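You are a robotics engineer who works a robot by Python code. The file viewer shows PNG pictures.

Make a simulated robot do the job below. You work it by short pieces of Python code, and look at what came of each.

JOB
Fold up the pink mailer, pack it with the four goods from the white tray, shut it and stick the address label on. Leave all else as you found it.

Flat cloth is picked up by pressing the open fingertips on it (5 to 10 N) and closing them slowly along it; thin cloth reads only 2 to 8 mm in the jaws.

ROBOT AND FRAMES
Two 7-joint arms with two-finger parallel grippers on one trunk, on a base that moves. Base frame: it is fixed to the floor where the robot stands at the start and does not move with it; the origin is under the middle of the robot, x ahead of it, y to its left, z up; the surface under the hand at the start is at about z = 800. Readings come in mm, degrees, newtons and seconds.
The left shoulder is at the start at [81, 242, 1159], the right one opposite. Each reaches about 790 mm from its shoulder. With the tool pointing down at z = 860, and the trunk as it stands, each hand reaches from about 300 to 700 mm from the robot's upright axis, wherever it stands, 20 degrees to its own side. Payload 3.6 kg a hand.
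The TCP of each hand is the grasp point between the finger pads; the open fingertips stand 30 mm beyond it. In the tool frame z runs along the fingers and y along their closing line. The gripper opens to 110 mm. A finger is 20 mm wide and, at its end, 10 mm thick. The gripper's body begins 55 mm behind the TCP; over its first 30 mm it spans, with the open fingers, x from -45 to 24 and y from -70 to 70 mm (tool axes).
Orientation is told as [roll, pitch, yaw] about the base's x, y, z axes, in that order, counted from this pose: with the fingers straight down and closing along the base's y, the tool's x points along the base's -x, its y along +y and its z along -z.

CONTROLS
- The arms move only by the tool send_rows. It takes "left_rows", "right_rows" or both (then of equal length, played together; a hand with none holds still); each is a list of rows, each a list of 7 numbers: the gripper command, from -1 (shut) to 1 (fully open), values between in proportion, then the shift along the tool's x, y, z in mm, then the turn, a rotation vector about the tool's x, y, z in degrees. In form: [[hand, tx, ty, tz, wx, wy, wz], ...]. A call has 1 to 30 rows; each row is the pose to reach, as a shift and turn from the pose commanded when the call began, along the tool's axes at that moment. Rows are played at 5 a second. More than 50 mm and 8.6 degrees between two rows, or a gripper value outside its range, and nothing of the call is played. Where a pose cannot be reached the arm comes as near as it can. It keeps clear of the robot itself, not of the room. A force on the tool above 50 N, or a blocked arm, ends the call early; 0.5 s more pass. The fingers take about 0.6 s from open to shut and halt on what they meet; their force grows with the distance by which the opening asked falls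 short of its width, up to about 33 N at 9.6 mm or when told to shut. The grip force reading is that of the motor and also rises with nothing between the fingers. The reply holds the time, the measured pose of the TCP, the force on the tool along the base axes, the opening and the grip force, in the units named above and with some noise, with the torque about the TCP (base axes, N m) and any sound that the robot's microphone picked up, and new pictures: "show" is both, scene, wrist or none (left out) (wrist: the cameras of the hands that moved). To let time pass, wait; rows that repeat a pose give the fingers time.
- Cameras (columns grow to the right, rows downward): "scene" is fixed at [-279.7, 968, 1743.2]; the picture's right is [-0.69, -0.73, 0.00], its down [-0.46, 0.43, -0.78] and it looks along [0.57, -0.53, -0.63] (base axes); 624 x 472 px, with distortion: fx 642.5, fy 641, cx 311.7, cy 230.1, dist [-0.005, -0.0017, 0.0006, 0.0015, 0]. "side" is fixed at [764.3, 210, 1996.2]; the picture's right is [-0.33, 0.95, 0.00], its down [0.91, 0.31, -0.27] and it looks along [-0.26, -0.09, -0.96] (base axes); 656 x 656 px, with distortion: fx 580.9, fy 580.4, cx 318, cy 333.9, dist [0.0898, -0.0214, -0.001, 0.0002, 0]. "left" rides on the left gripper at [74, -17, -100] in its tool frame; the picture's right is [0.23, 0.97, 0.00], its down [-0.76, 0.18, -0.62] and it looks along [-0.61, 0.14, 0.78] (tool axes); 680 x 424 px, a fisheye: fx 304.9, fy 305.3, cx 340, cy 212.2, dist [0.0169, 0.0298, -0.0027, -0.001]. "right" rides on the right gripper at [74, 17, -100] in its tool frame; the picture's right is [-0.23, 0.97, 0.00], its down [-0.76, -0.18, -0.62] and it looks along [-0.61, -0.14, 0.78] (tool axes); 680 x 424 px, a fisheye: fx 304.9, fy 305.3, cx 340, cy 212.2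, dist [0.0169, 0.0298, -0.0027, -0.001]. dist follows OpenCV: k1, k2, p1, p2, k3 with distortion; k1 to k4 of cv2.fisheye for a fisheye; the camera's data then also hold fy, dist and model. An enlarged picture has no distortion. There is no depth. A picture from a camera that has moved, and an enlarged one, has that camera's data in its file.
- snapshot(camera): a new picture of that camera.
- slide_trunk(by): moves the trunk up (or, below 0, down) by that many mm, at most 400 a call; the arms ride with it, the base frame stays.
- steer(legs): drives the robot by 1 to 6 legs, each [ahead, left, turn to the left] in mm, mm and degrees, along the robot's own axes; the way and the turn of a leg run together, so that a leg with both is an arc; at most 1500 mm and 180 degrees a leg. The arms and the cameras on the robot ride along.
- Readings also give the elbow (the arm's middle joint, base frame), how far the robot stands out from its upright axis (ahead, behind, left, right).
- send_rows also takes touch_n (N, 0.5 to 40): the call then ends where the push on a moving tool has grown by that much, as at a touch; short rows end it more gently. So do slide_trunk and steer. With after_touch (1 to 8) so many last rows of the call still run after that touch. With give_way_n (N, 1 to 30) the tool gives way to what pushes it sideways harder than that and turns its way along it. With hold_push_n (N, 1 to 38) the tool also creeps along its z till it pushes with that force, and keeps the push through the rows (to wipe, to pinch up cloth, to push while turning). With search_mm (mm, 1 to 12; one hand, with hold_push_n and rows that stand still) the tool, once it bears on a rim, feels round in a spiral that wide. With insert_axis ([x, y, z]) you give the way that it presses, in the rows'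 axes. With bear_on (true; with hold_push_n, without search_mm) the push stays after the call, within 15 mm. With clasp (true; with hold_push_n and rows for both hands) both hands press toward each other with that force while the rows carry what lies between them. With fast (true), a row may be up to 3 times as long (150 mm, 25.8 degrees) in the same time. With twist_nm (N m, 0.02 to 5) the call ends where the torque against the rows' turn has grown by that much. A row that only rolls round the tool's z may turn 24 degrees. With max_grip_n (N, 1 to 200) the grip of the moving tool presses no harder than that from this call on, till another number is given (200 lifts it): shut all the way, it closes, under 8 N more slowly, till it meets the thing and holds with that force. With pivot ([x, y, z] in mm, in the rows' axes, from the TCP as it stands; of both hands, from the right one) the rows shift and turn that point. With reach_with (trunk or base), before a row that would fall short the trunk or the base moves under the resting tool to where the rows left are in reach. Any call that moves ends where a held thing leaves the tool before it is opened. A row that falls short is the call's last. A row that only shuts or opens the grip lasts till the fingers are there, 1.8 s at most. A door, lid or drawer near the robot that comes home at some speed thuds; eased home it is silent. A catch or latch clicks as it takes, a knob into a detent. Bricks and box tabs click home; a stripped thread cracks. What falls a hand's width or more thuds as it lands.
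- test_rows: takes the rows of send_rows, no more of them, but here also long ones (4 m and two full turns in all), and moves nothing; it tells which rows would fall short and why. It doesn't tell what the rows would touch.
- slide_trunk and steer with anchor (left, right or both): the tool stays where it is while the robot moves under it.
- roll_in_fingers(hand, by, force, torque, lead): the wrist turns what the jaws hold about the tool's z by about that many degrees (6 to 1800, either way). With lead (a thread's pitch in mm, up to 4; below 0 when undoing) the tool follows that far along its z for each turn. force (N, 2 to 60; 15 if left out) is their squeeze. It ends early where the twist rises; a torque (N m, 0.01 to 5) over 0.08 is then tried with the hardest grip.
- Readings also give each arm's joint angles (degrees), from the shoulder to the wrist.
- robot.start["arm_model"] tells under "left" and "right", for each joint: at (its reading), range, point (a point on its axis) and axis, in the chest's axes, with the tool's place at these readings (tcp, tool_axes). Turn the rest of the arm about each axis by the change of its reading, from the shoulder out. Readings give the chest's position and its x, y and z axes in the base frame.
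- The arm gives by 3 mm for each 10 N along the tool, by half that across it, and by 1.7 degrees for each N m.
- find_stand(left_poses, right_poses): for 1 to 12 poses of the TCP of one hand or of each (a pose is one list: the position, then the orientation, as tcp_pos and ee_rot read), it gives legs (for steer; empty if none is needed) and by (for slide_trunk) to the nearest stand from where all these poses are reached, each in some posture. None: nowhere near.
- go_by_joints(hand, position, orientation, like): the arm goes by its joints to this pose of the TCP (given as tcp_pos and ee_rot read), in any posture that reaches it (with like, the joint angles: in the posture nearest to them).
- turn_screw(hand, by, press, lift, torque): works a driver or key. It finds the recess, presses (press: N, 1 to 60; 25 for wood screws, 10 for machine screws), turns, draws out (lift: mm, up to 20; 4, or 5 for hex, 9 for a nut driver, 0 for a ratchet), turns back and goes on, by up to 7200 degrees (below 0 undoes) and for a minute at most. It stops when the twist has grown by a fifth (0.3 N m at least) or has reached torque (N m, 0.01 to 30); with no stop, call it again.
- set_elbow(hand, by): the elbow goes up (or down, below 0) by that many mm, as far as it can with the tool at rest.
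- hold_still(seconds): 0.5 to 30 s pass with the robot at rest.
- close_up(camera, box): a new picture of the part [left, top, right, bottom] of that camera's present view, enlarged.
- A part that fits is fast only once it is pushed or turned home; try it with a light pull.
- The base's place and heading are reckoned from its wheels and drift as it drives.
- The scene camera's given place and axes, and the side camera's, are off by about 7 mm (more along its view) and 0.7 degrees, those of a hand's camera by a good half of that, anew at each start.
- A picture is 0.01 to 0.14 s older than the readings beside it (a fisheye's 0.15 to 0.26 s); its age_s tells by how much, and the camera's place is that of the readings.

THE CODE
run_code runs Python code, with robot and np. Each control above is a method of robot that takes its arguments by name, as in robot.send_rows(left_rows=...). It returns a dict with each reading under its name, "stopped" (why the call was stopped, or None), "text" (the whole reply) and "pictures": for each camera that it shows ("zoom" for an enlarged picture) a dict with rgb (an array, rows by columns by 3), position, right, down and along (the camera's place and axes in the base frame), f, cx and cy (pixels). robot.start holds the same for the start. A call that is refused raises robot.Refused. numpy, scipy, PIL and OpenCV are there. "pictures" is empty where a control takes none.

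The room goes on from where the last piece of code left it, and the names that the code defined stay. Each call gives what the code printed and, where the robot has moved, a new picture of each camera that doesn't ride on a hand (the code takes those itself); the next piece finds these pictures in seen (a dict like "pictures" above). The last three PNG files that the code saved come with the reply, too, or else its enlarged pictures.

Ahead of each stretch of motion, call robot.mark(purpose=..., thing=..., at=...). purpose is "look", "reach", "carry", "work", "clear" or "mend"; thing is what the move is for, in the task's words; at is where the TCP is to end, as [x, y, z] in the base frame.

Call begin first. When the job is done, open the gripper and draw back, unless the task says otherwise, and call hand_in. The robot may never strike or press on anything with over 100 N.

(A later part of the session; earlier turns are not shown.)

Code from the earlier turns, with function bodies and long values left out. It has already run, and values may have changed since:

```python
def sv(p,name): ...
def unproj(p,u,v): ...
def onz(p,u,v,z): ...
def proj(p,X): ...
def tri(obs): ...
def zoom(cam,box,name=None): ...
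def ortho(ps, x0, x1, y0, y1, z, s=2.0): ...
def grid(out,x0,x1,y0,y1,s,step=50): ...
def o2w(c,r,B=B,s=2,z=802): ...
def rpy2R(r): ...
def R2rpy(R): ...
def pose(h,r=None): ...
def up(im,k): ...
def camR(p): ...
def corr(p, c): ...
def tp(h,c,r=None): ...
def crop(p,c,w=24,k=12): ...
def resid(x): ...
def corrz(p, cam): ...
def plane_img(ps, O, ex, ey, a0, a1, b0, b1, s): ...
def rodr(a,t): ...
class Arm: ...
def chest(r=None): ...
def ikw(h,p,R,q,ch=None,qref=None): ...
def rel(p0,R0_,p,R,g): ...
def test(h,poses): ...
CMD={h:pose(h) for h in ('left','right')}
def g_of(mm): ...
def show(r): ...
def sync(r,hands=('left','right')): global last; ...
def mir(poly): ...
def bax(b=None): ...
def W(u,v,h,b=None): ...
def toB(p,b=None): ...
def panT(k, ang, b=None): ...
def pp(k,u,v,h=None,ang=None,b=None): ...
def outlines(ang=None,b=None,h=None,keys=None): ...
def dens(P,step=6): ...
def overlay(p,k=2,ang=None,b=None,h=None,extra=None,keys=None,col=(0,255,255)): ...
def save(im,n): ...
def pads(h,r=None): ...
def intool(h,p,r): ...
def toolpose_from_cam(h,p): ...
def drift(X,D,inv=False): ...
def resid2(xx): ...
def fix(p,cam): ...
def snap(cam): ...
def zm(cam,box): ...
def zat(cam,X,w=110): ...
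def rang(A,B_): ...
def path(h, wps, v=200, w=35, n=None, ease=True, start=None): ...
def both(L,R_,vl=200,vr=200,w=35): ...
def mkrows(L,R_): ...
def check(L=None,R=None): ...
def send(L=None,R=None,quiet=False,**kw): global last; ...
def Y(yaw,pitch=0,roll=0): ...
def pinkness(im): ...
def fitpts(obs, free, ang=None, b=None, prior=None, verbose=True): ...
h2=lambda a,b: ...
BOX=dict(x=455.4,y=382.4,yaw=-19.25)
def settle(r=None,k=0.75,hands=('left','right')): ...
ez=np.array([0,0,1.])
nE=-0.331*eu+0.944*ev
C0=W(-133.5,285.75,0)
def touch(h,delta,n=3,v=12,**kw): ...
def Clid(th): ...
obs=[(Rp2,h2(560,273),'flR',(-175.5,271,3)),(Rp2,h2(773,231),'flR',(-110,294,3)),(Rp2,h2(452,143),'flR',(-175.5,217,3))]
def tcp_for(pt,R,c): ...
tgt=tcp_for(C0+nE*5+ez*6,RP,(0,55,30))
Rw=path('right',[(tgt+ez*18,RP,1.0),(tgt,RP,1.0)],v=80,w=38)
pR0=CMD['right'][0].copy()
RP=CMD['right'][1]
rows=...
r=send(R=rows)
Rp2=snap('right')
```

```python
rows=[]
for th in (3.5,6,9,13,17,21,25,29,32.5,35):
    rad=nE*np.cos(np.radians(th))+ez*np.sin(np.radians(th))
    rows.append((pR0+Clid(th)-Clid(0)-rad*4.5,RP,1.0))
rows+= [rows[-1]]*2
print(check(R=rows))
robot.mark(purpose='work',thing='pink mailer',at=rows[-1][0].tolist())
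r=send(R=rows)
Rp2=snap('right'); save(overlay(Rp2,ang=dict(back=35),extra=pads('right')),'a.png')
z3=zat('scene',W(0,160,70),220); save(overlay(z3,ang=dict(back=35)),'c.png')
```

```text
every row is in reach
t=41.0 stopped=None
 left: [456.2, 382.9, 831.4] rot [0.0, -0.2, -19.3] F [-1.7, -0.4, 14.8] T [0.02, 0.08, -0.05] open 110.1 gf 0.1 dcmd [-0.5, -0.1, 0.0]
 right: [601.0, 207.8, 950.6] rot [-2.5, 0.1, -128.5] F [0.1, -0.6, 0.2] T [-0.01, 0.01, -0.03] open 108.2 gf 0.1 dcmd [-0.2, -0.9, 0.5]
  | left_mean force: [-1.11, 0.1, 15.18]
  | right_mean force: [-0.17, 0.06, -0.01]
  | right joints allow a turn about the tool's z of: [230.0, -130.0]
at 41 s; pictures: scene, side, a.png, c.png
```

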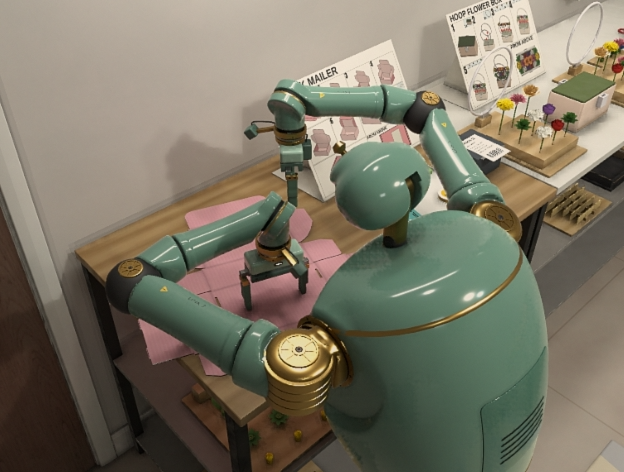

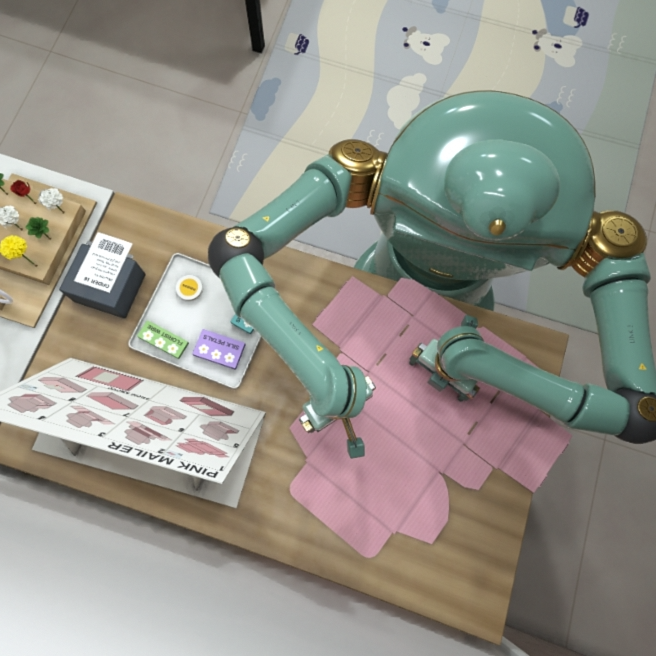

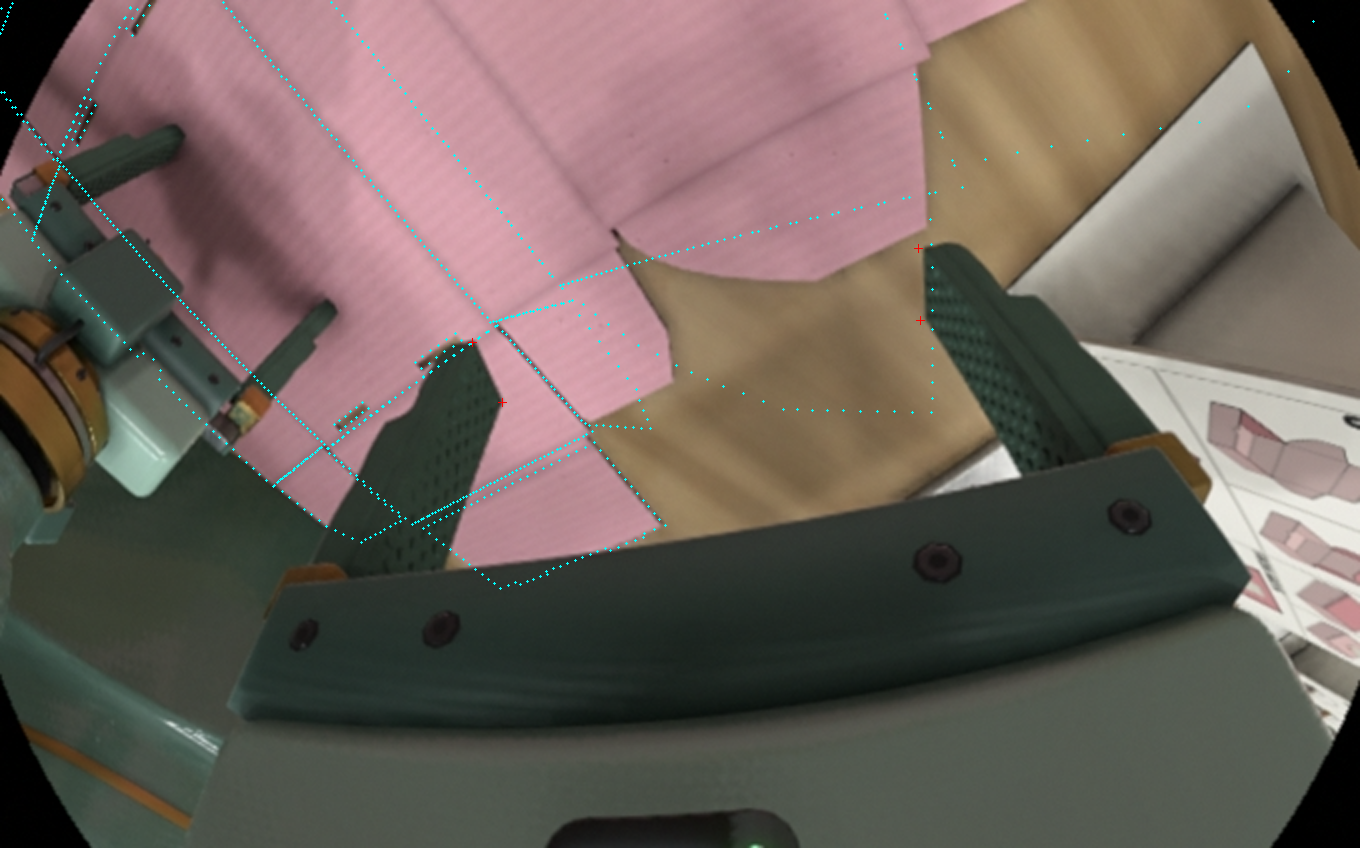

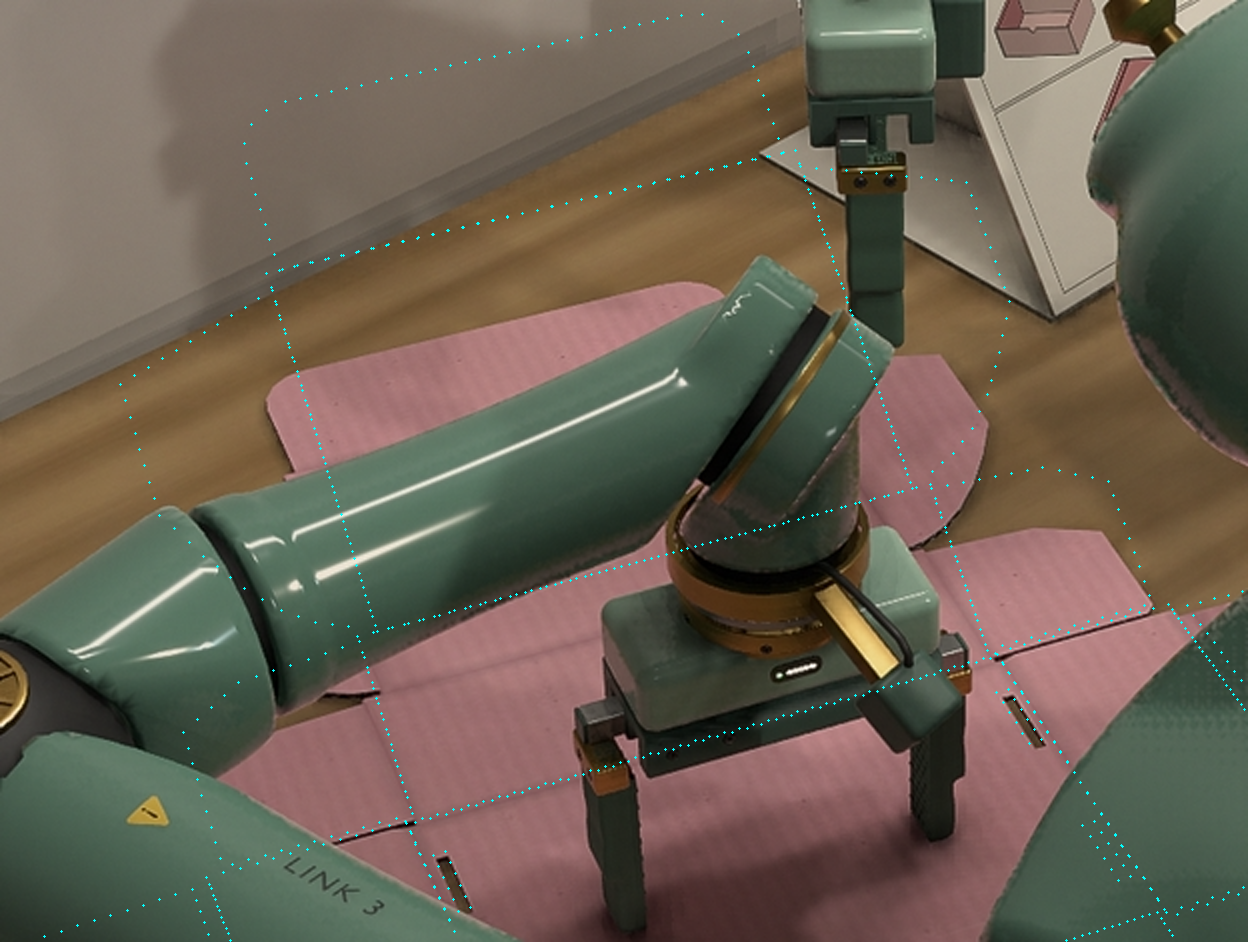

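```python
settle(hands=('right',))
obs=[(Rp2,h2(925,229),'flR',(-175.5,271,3)),(Rp2,h2(917,66),'flR',(-110,294,3)),(Rp2,h2(816,281),'flR',(-175.5,217,3)),(Rp2,h2(675,380),'ebR',(-189.5,133.2,3)),(Rp2,h2(663,524),'inR',(-275.3,70.4,3)),(Rp2,h2(930,56),'lid',(-110,301.5,3))]
fitpts(obs,['x','y','yaw']); fitpts(obs,['x','y','back','lid'])
RP=Y(BOX['yaw']-19.3-90,roll=-2.3)
tgt=pR0+nE*4+ez*3
Rw=path('right',[(tgt+ez*25,RP,1.0),(tgt,RP,1.0)],v=140)
robot.mark(purpose='mend',thing='pink mailer',at=tgt.tolist())
r=send(R=Rw); settle(hands=('right',))
r=touch('right',[0,0,-7],n=2.5,v=8)
if r['stopped']:
    r=touch('right',-nE*11,n=3,v=8)
print(toB(pads('right')).round(1))
Rp2=snap('right'); save(overlay(Rp2,extra=pads('right')),'a.png')
```

```text
{'x': 453.4, 'y': 381.2, 'yaw': -19.6} res mm [1.2 1.  0.3 1.8 3.  1. ]
{'x': 451.7, 'y': 380.3, 'back': -3.3, 'lid': 6.1} res mm [0.8 1.  0.4 0.7 3.4 0.9]
t=42.7 stopped=None
 left: [456.2, 382.9, 831.4] rot [0.0, -0.2, -19.3] F [-1.5, -0.3, 15.0] T [-0.02, 0.1, -0.03] open 110.1 gf 0.0 dcmd [-0.5, -0.1, 0.0]
 right: [641.4, 191.0, 835.5] rot [-2.5, 0.2, -128.5] F [0.1, 0.1, 0.7] T [0.02, 0.02, 0.02] open 108.2 gf 0.1 dcmd [-0.8, -0.7, 0.2]
  | right joints allow a turn about the tool's z of: [230.0, -140.0]
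t=43.9 stopped=stopped in row 3 (right hand): the force on the tool changed by as much as was asked; the commanded pose now lies on the row's line, as far along as the tool got
 left: [456.2, 382.9, 831.4] rot [0.0, -0.2, -19.3] F [-0.9, 1.1, 14.7] T [0.01, 0.08, 0.01] open 110.1 gf 0.0 dcmd [-0.5, -0.1, 0.0]
 right: [643.6, 191.5, 832.7] rot [-2.5, 0.1, -128.6] F [-0.3, 0.0, -0.2] T [-0.03, -0.03, 0.01] open 108.3 gf 0.1 dcmd [2.0, 0.3, 0.0]
  | right joints allow a turn about the tool's z of: [230.0, -140.0]
  | stopped in row 3 (right hand): the force on the tool changed by as much as was asked; the commanded pose now lies on the row's line, as far along as the tool got
t=45.5 stopped=stopped in row 6 (right hand): the force on the tool changed by as much as was asked; the commanded pose now lies on the row's line, as far along as the tool got
 left: [456.2, 382.9, 831.4] rot [0.0, -0.2, -19.3] F [-1.2, 0.1, 14.9] T [0.02, 0.11, -0.05] open 110.1 gf 0.0 dcmd [-0.5, -0.1, 0.0]
 right: [638.2, 194.4, 833.6] rot [-2.5, 0.1, -128.7] F [0.9, -1.5, 0.5] T [-0.05, -0.02, -0.01] open 108.7 gf 0.6 dcmd [0.3, 0.3, 0.9]
  | right joints allow a turn about the tool's z of: [230.0, -140.0]
  | stopped in row 6 (right hand): the force on the tool changed by as much as was asked; the commanded pose now lies on the row's line, as far along as the tool got
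[[-125.9  287.7    1.3]
 [-143.8  281.4    1.2]
 [ -89.7  185.3    6. ]
 [-107.6  179.     6. ]]
at 46 s; pictures: scene, side, a.png
```

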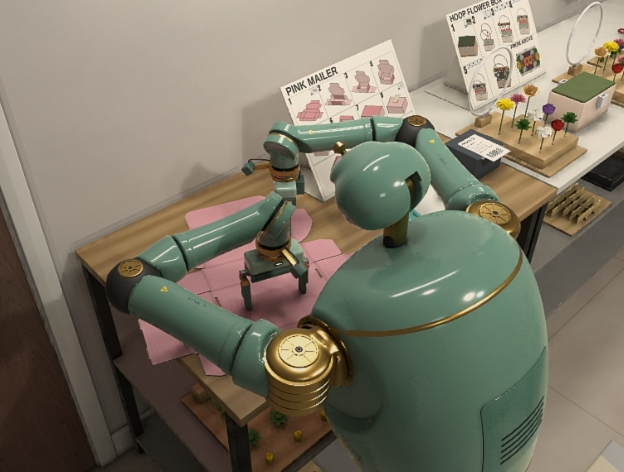

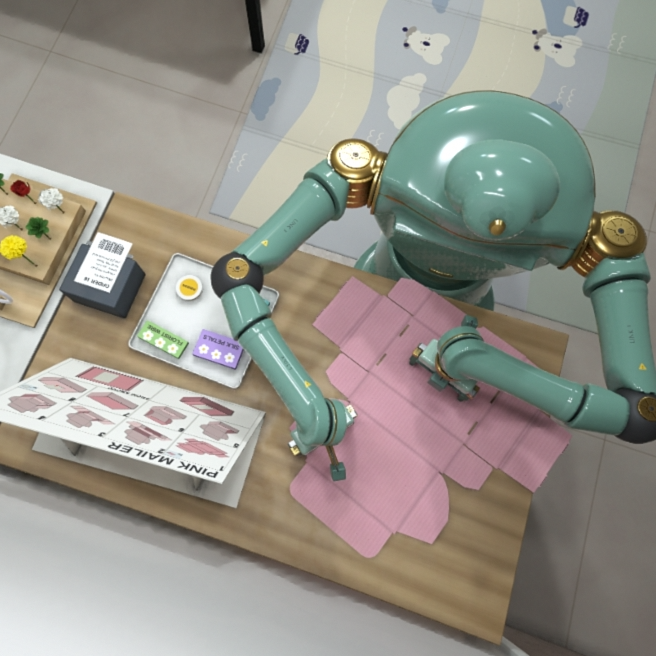

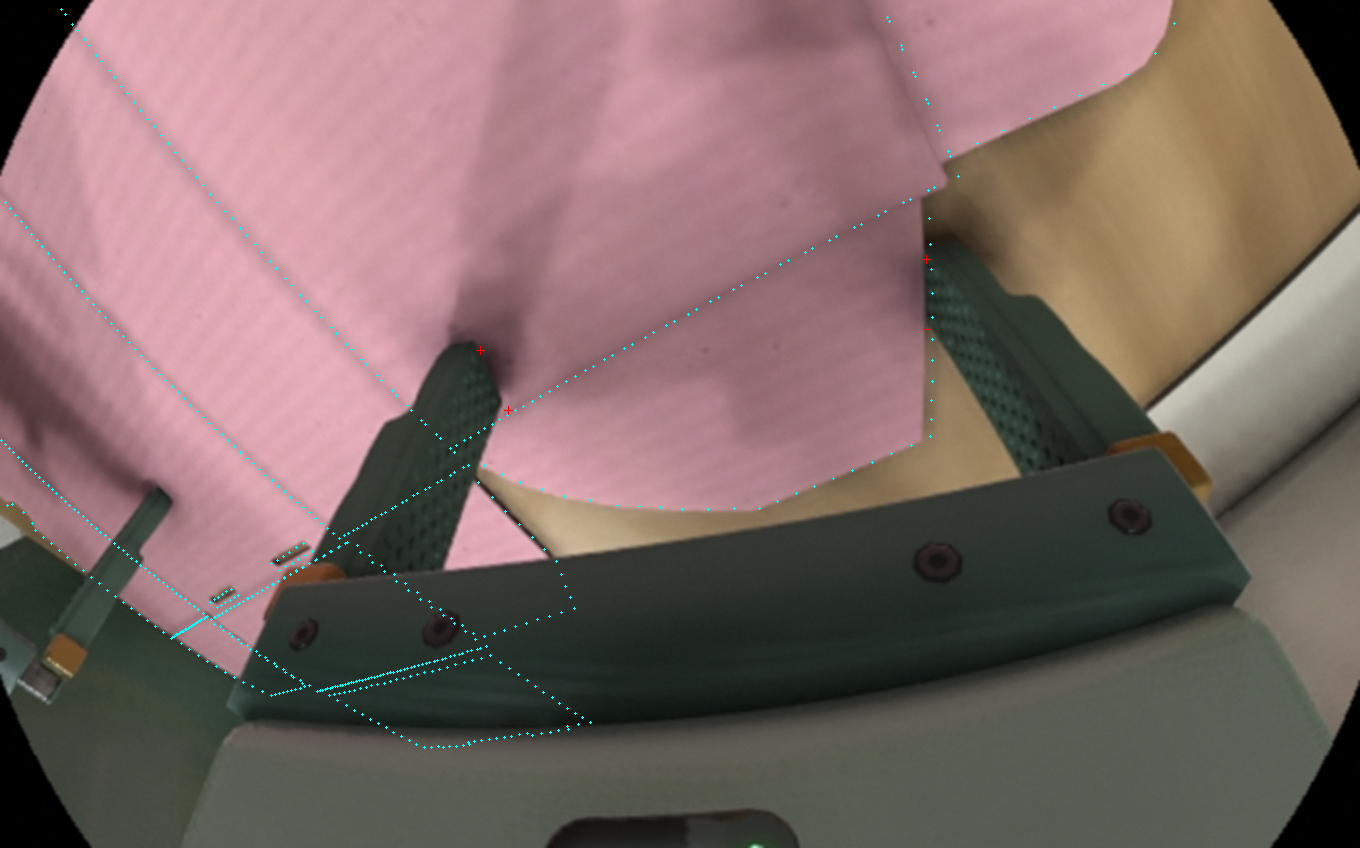

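```python
BOX=dict(x=454.5,y=382.0,yaw=-19.35); eu,ev=bax()
pR0=CMD['right'][0].copy(); RP=CMD['right'][1]
cpt=np.array([0,54.5,30.]); P0=pR0+RP@cpt-ez*1.0
def Bfr(e):
    x_=-e/np.linalg.norm(e); z_=-ez+(ez@x_)*x_; z_/=np.linalg.norm(z_); return np.stack([x_,np.cross(z_,x_),z_],1)
def lidpose(th,intf):
    a=dict(lid=th); Rl,_=panT('flR',a); e0=-0.944*eu-0.331*ev
    Q=Bfr(Rl@e0)@Bfr(e0).T; R_=Q@RP
    c=pp('flR',-134.8,285.3,0.5,a)-pp('flR',-134.8,285.3,0.5,dict(lid=0))+P0-(Rl@nE)*intf
    return (tcp_for(c,R_,cpt),R_,1.0)
rows=[(pR0-ez*1.8,RP,1.0),(pR0-ez*1.8-nE*2.5,RP,1.0),(pR0-ez*1.4-nE*4.8,RP,1.0)]
for th in (1.5,6,13,21,29,37,45,53,61,68,73,75): rows.append(lidpose(th,5.0-1.5*th/75))
rows+=[rows[-1]]*2
print(check(R=rows)); print(toB(rows[-1][0]),R2rpy(rows[-1][1]))
robot.mark(purpose='work',thing='pink mailer',at=rows[-1][0].tolist())
r=send(R=rows)
Rp2=snap('right'); save(overlay(Rp2,ang=dict(lid=75),extra=pads('right')),'a.png')
z3=zat('scene',W(0,160,70),220); save(overlay(z3,ang=dict(lid=75)),'c.png')
```

```text
every row is in reach
[-138.43166797  132.47603955  156.92824739] [  -2.35021684   18.7392601  -114.37962482]
t=49.0 stopped=None
 left: [455.3, 382.8, 833.0] rot [0.0, 0.0, -19.4] F [-3.5, 2.0, 14.3] T [0.03, 0.13, -0.01] open 110.1 gf 0.0 dcmd [-1.4, -0.2, 1.6]
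 right: [533.6, 207.6, 956.6] rot [-2.3, 18.3, -114.6] F [0.1, 0.1, 0.1] T [-0.03, 0.03, -0.01] open 108.7 gf 0.0 dcmd [-0.0, 0.1, -0.3]
  | left_mean force: [-2.62, 2.36, 14.57]
  | right_mean force: [-0.12, -0.12, 0.54]
  | right joints allow a turn about the tool's z of: [230.0, -140.0]
at 49 s; pictures: scene, side, a.png, c.png
```

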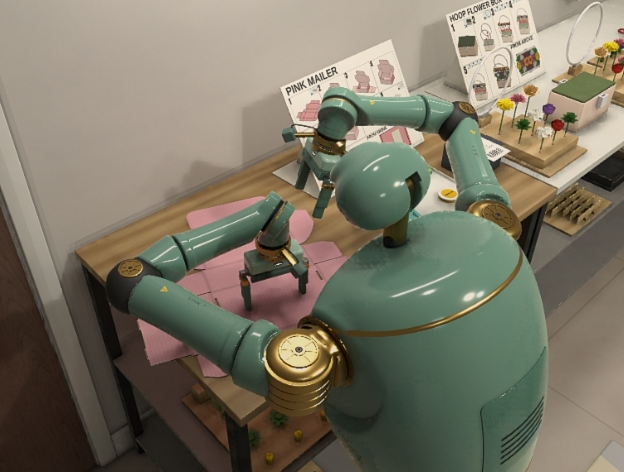

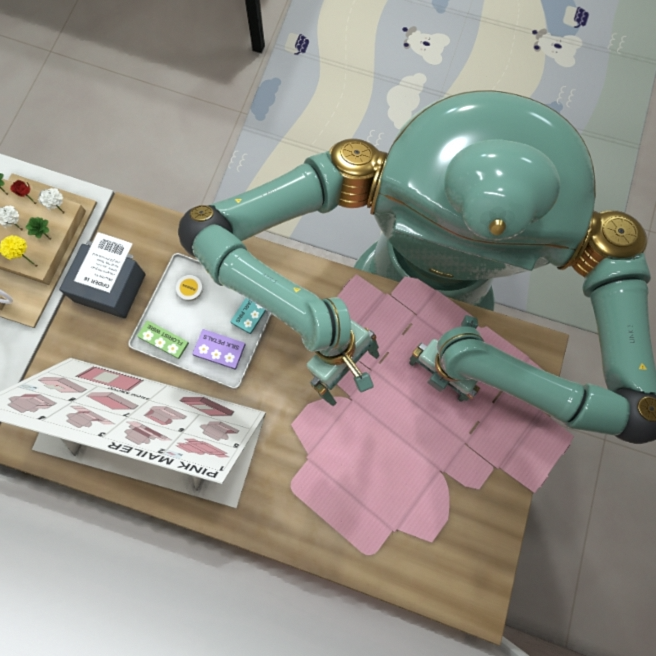

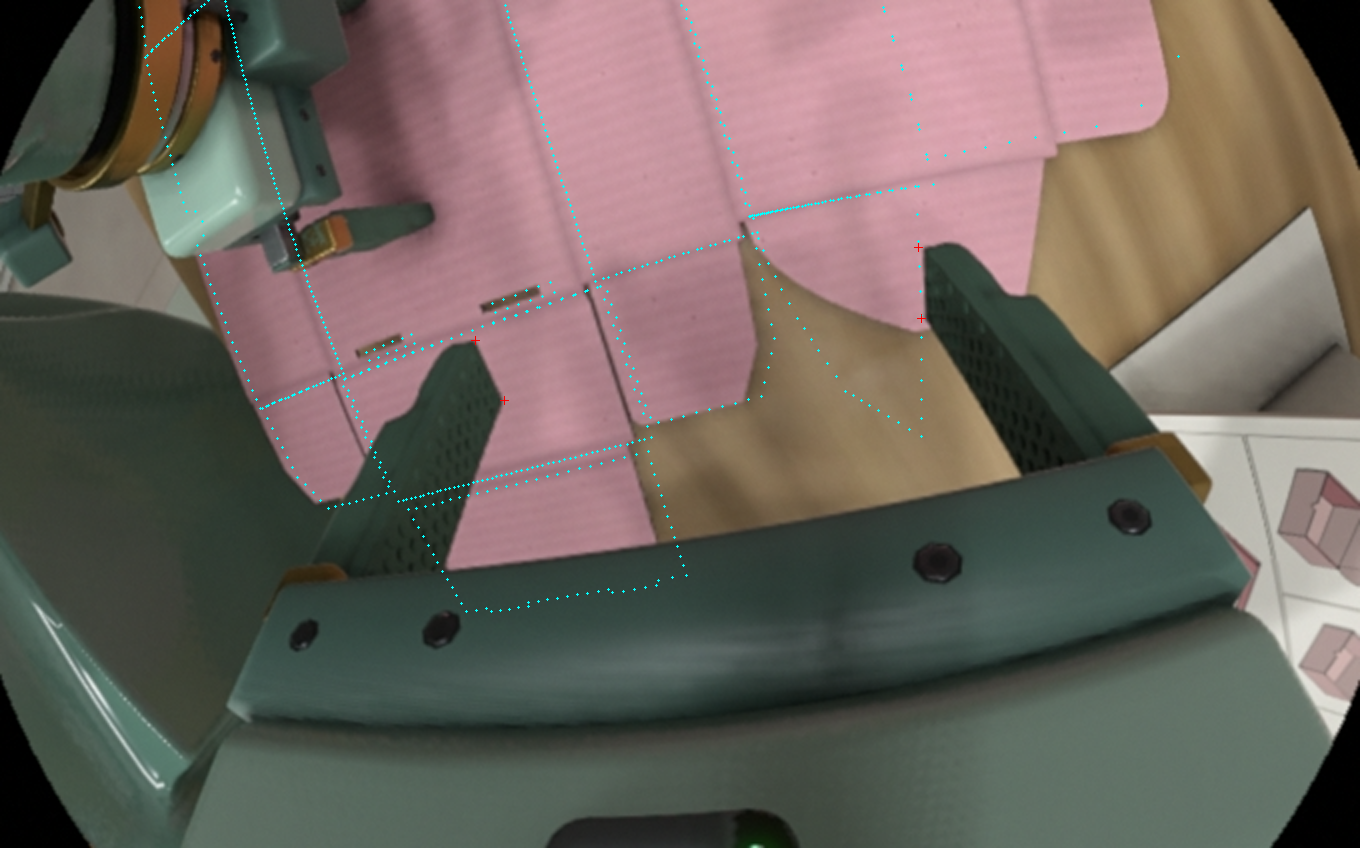

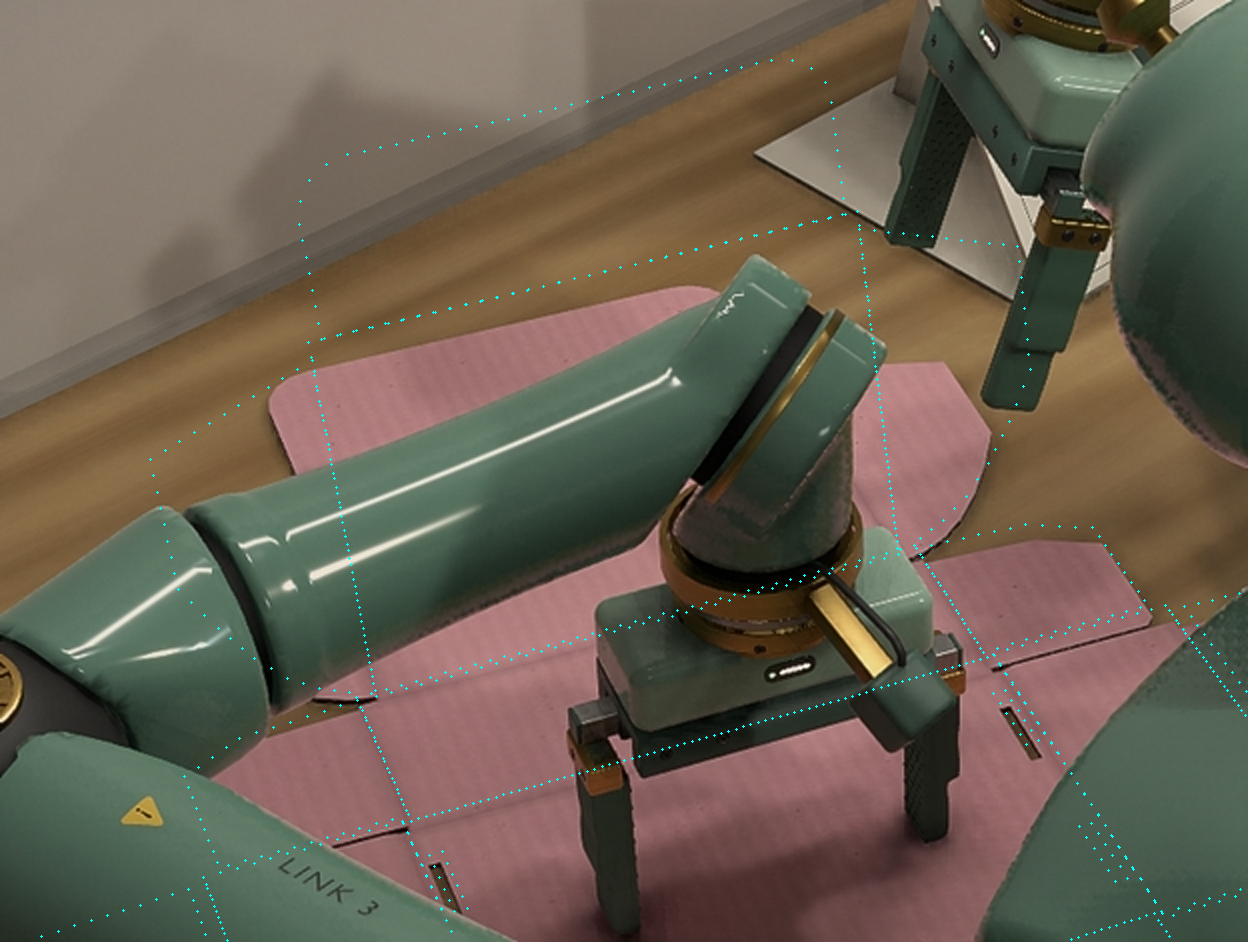

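```python
zA=zm('side',[280,270,590,580]); save(overlay(zA,2),'a.png')
obs=[(Rp2,h2(1057,154),'lid',(-110,301.5,3)),(Rp2,h2(746,402),'ebR',(-189.5,133.2,3)),(Rp2,h2(510,299),'base',(-113.9,40.3,3)),(Rp2,h2(379,346),'base',(-113.9,-40.3,3)),(Rp2,h2(1044,158),'flR',(-110,294,3))]
fitpts(obs,['x','y','yaw'])
```

```text
{'x': 451.2, 'y': 385.1, 'yaw': -20.6} res mm [1.3 0.8 0.4 0.5 0.9]
at 49 s; pictures: a.png
```

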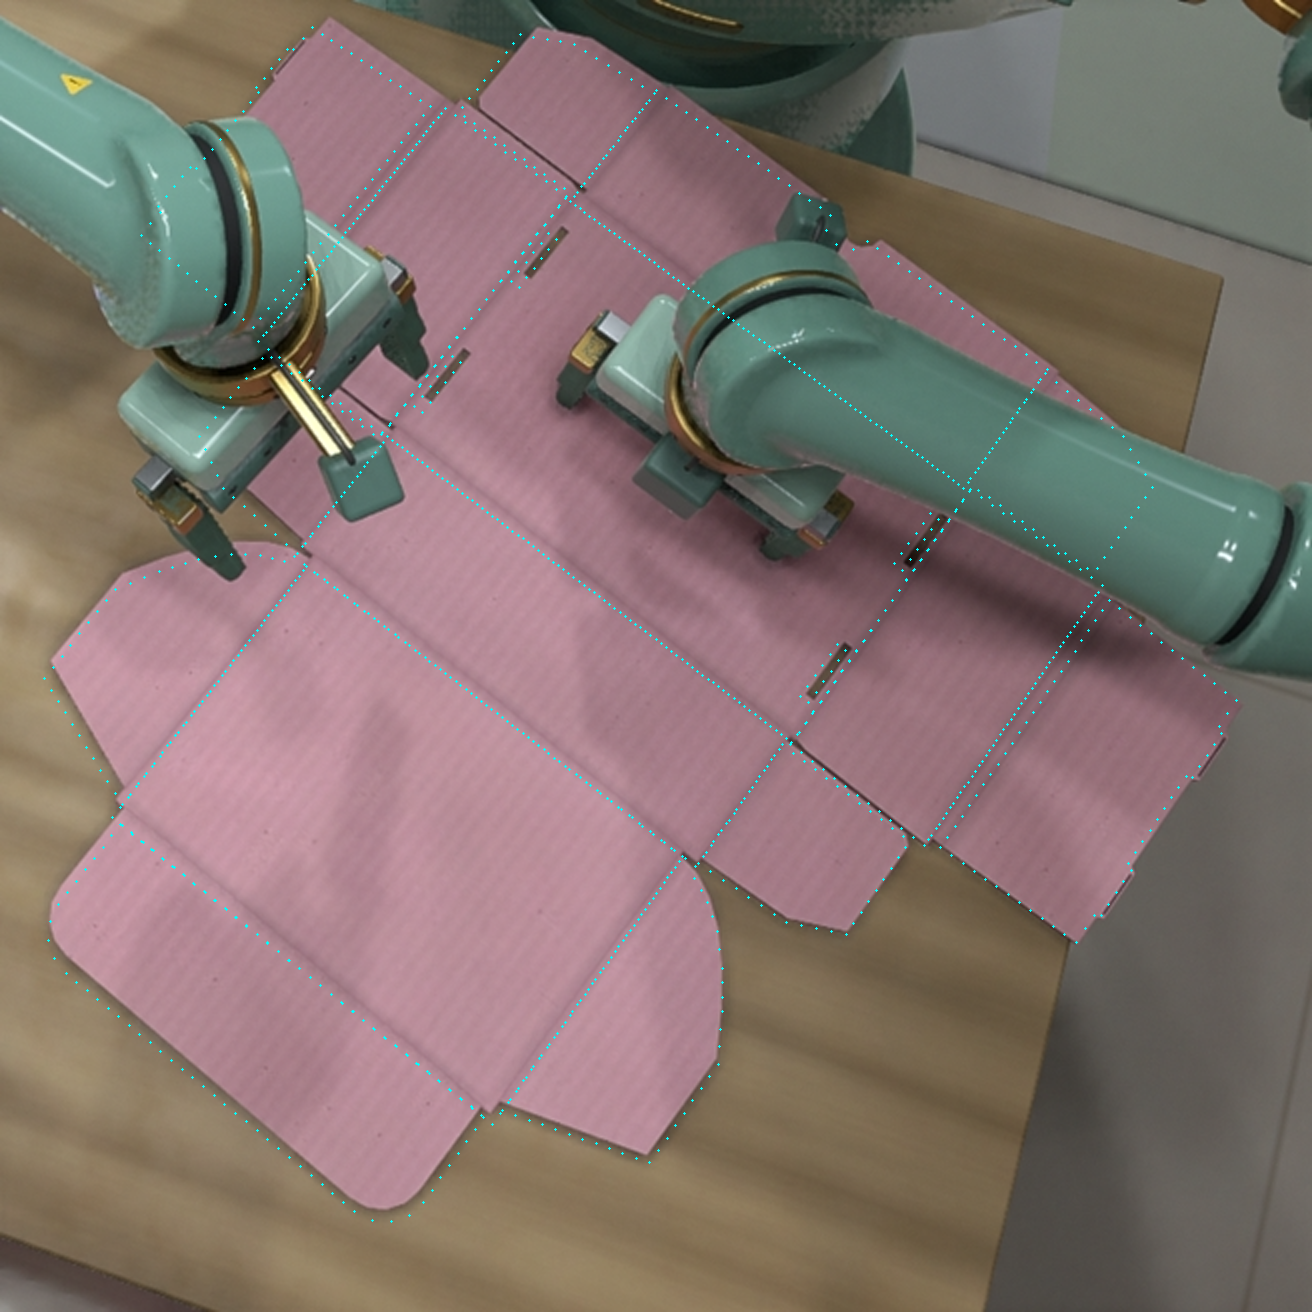

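```python
oS=[(zA,h2(329,18),'inR',(-275.3,-70.4,3)),(zA,h2(546,253),'base',(-113.9,-40.3,3)),(zA,h2(447,375),'base',(-113.9,40.3,3)),(zA,h2(829,671),'base',(113.9,40.3,3)),(zA,h2(1077,942),'inL',(275.3,70.4,3)),(zA,h2(1243,706),'inL',(275.3,-70.4,3)),
(zA,h2(847,930),'ebL',(189.5,133.2,3)),(zA,h2(647,1154),'flL',(175.5,271,3)),(zA,h2(51,661),'flR',(-175.5,271,3)),(zA,h2(122,573),'flR',(-175.5,217,3)),(zA,h2(116,799),'lid',(-110,301.5,3)),(zA,h2(492,1113),'lid',(110,301.5,3))]
oC=[(z3,h2(945,363),'flR',(-175.5,271,3)),(z3,h2(992,432),'flR',(-175.5,217,3)),(z3,h2(1104,544),'ebR',(-189.5,133.2,3)),(z3,h2(1020,733),'base',(-113.9,40.3,3)),(z3,h2(443,887),'base',(113.9,40.3,3))]
fitpts(oS,['x','y','yaw']); fitpts(oC,['x','y']); a_,b_=fitpts(oS+oC+obs,['x','y','yaw','back','lid'])
z4=zat('scene',W(60,340,0),90); save(up(z4['rgb'],2),'a.png')
```

```text
{'x': 450.4, 'y': 385.8, 'yaw': -20.4} res mm [0.6 0.4 0.7 0.6 0.5 1.  0.3 0.4 0.3 0.3 0.8 0.8]
{'x': 445.4, 'y': 384.7} res mm [1.9 1.  1.4 2.5 6.5]
{'x': 450.4, 'y': 385.6, 'yaw': -20.4, 'back': -1.5, 'lid': 2.1} res mm [0.7 0.4 0.6 0.6 0.5 1.  0.6 0.5 0.5 0.2 0.6 1.  0.6 0.5 1.2 1.5 1.5 1.
 1.5 0.9 1.  1.7]
at 49 s; pictures: a.png
```

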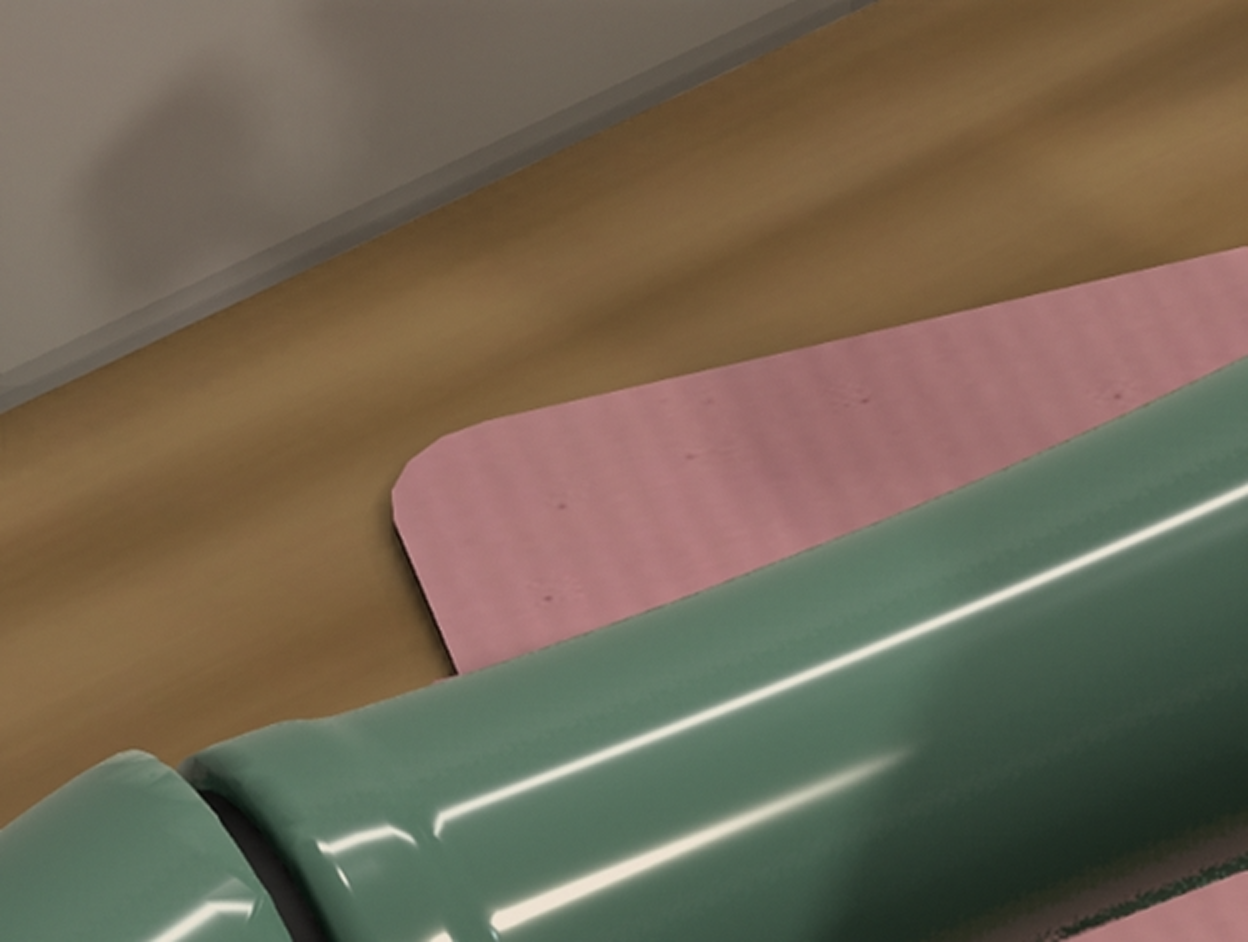

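```python
BOX=dict(x=450.4,y=385.7,yaw=-20.4); eu,ev=bax(); nE=-0.331*eu+0.944*ev; e0=-0.944*eu-0.331*ev
settle(hands=('right',))
robot.mark(purpose='mend',thing='pink mailer',at=W(0,0,33).tolist())
r=send(L=[(CMD['left'][0],CMD['left'][1],1.0)]*3,hold_push_n=27,bear_on=True,quiet=True)
# which sense of yaw makes the inner (+x) corner lead
for d in (4,-4):
    R_=Y(BOX['yaw']-19.3-90+d,roll=-2.3); print(d,(R_@np.array([1,0,0.]))@nE,(R_@np.array([1,0,0.]))@eu)
RP=Y(BOX['yaw']-19.3-90+4,roll=-2.3)
if (RP@np.array([1,0,0.]))@nE>0: RP=Y(BOX['yaw']-19.3-90-4,roll=-2.3)
cin=np.array([9.5,54.4,30.]); Cc=W(-122.5,294-12.5*0.351,0)
tgt=tcp_for(Cc+nE*4.5+ez*3.5,RP,cin)
Rw=path('right',[(tgt+ez*30,RP,1.0),(tgt,RP,1.0)],v=150)
print(check(R=Rw))
robot.mark(purpose='mend',thing='pink mailer',at=tgt.tolist())
r=send(R=Rw); settle(hands=('right',))
r=touch('right',[0,0,-8],n=2.5,v=8)
if r['stopped']:
    r=touch('right',-nE*11,n=3,v=8)
print(toB(pads('right')).round(1))
Rp3=snap('right'); save(overlay(Rp3,extra=pads('right')),'a.png')
zb0=zoom('right',[420,100,520,180],'b.png')
```

```text
4 -0.07017234634221921 0.9645574184577981
-4 0.0693892021948768 0.9184463813430871
every row is in reach
t=51.8 stopped=None
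 left: [455.3, 382.8, 832.9] rot [0.0, -0.2, -19.4] F [-2.7, 2.7, 28.3] T [0.06, 0.11, -0.02] open 110.1 gf 0.0 dcmd [0.0, 0.0, 0.0]
 right: [634.5, 192.8, 837.7] rot [-2.5, 0.0, -125.5] F [0.9, 0.3, -0.4] T [0.01, -0.01, -0.01] open 108.7 gf 0.1 dcmd [0.6, 2.4, 2.0]
  | right joints allow a turn about the tool's z of: [230.0, -130.0]
t=53.3 stopped=stopped in row 5 (right hand): the force on the tool changed by as much as was asked; the commanded pose now lies on the row's line, as far along as the tool got
 left: [455.3, 382.8, 832.9] rot [0.0, -0.2, -19.4] F [-2.8, 2.9, 26.8] T [0.07, 0.17, -0.03] open 110.1 gf 0.1 dcmd [0.0, 0.0, 0.0]
 right: [633.7, 192.9, 834.0] rot [-2.5, 0.1, -125.6] F [0.3, 0.2, 1.1] T [-0.07, -0.1, 0.01] open 108.8 gf 0.3 dcmd [-0.7, 0.7, 0.0]
  | right joints allow a turn about the tool's z of: [230.0, -130.0]
  | stopped in row 5 (right hand): the force on the tool changed by as much as was asked; the commanded pose now lies on the row's line, as far along as the tool got
t=54.7 stopped=stopped in row 4 (right hand): the force on the tool changed by as much as was asked; the commanded pose now lies on the row's line, as far along as the tool got
 left: [455.3, 382.8, 832.9] rot [0.0, -0.2, -19.4] F [-3.4, 3.6, 27.5] T [0.05, 0.15, -0.05] open 110.1 gf 0.1 dcmd [0.0, 0.0, 0.0]
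 right: [631.8, 194.0, 832.8] rot [-2.2, 0.1, -125.7] F [1.3, 0.0, 0.9] T [-0.02, -0.06, 0.02] open 108.7 gf 0.6 dcmd [-0.2, -0.2, -1.2]
  | right joints allow a turn about the tool's z of: [230.0, -140.0]
  | stopped in row 4 (right hand): the force on the tool changed by as much as was asked; the commanded pose now lies on the row's line, as far along as the tool got
[[-121.3  290.6    0.8]
 [-139.6  285.6    0.7]
 [ -92.6  185.9    4.9]
 [-110.9  180.9    4.9]]
at 55 s; pictures: scene, side, a.png, b.png
```

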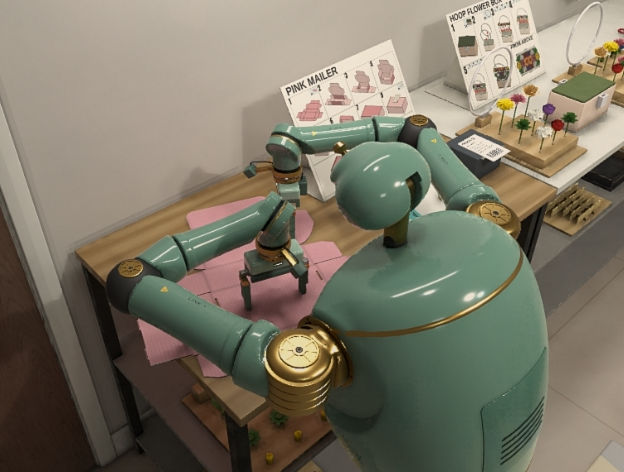

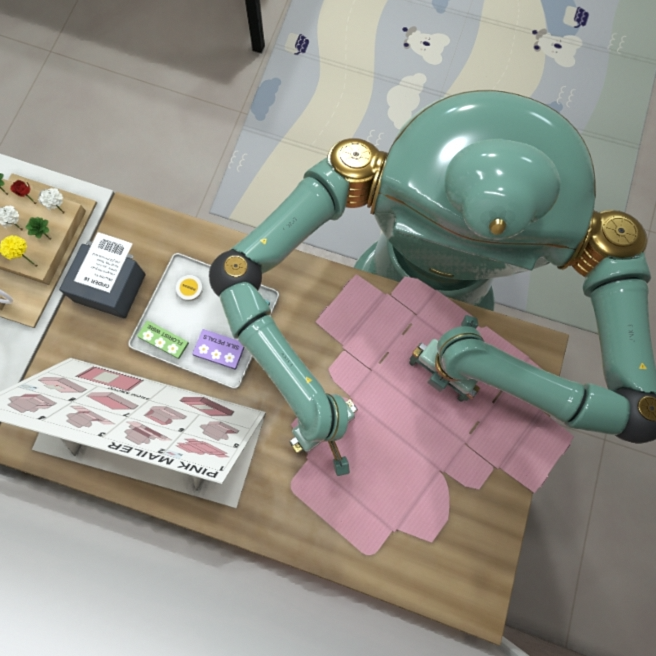

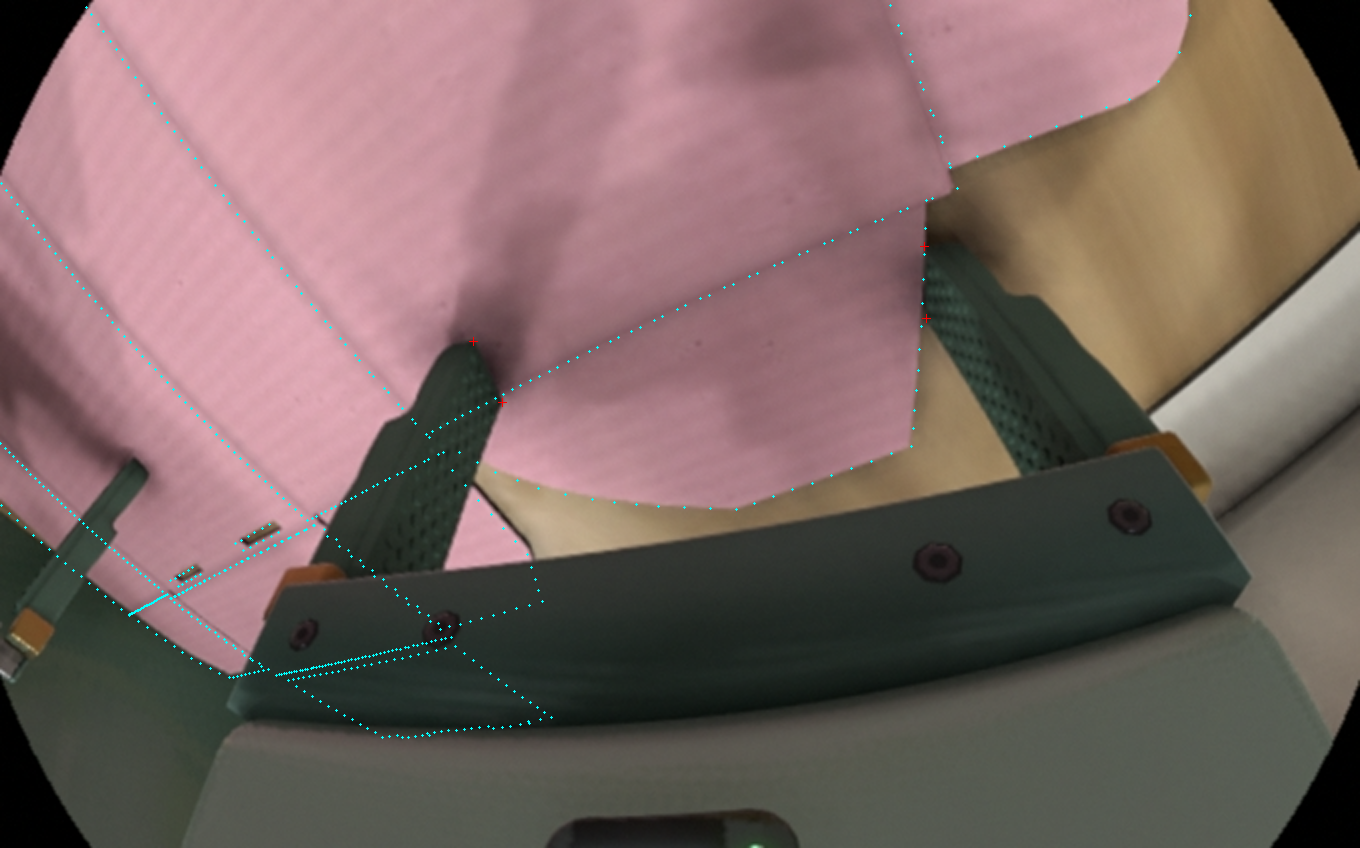

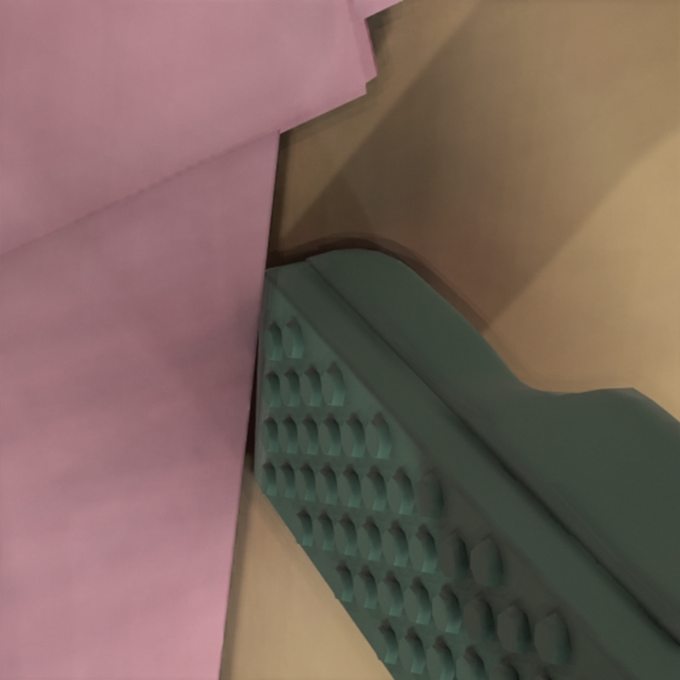

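```python
pR0=CMD['right'][0].copy()+np.array([-0.2,-0.2,-1.2]); RP=CMD['right'][1]
P0=pR0+RP@cin
def Cl(th): return pp('flR',-121.5,290,0.5,dict(back=th))
def arcpt(th,intf):
    Rl,_=panT('flR',dict(back=th)); return P0+Cl(th)-Cl(0)-(Rl@nE)*intf
rows=[(pR0-ez*1.0-nE*1,RP,1.0),(pR0-ez*0.8-nE*4.5,RP,1.0)]
for th in (0.7,2.5,5,7): rows.append((tcp_for(arcpt(th,5),RP,cin),RP,1.0))
rows+=[rows[-1]]*2
robot.mark(purpose='work',thing='pink mailer',at=rows[-1][0].tolist())
r=send(R=rows)
print(toB(pads('right')).round(1))
Rp4=snap('right'); save(overlay(Rp4,ang=dict(back=7),extra=pads('right')),'a.png')
zb1=zoom('right',[420,100,520,180],'b.png')
z3=zat('scene',W(-60,260,20),160); save(overlay(z3,ang=dict(back=7)),'c.png')
```

```text
t=56.3 stopped=None
 left: [455.4, 382.7, 832.9] rot [0.0, -0.1, -19.4] F [-3.7, 4.1, 28.5] T [0.01, 0.16, -0.03] open 110.1 gf 0.1 dcmd [0.1, -0.1, 0.0]
 right: [629.1, 194.8, 856.5] rot [-1.5, 0.2, -125.9] F [8.1, -4.3, 1.2] T [-0.13, -0.3, -0.01] open 109.9 gf 4.4 dcmd [2.5, -2.9, -1.8]
  | left_mean force: [-3.54, 4.01, 28.32]
  | right_mean force: [7.71, -4.43, 0.51]
  | right joints allow a turn about the tool's z of: [230.0, -140.0]
[[-121.8  288.8   25.1]
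 [-140.2  283.7   25. ]
 [ -92.5  182.9   28. ]
 [-110.8  177.8   27.9]]
at 56 s; pictures: scene, side, a.png, b.png, c.png
```

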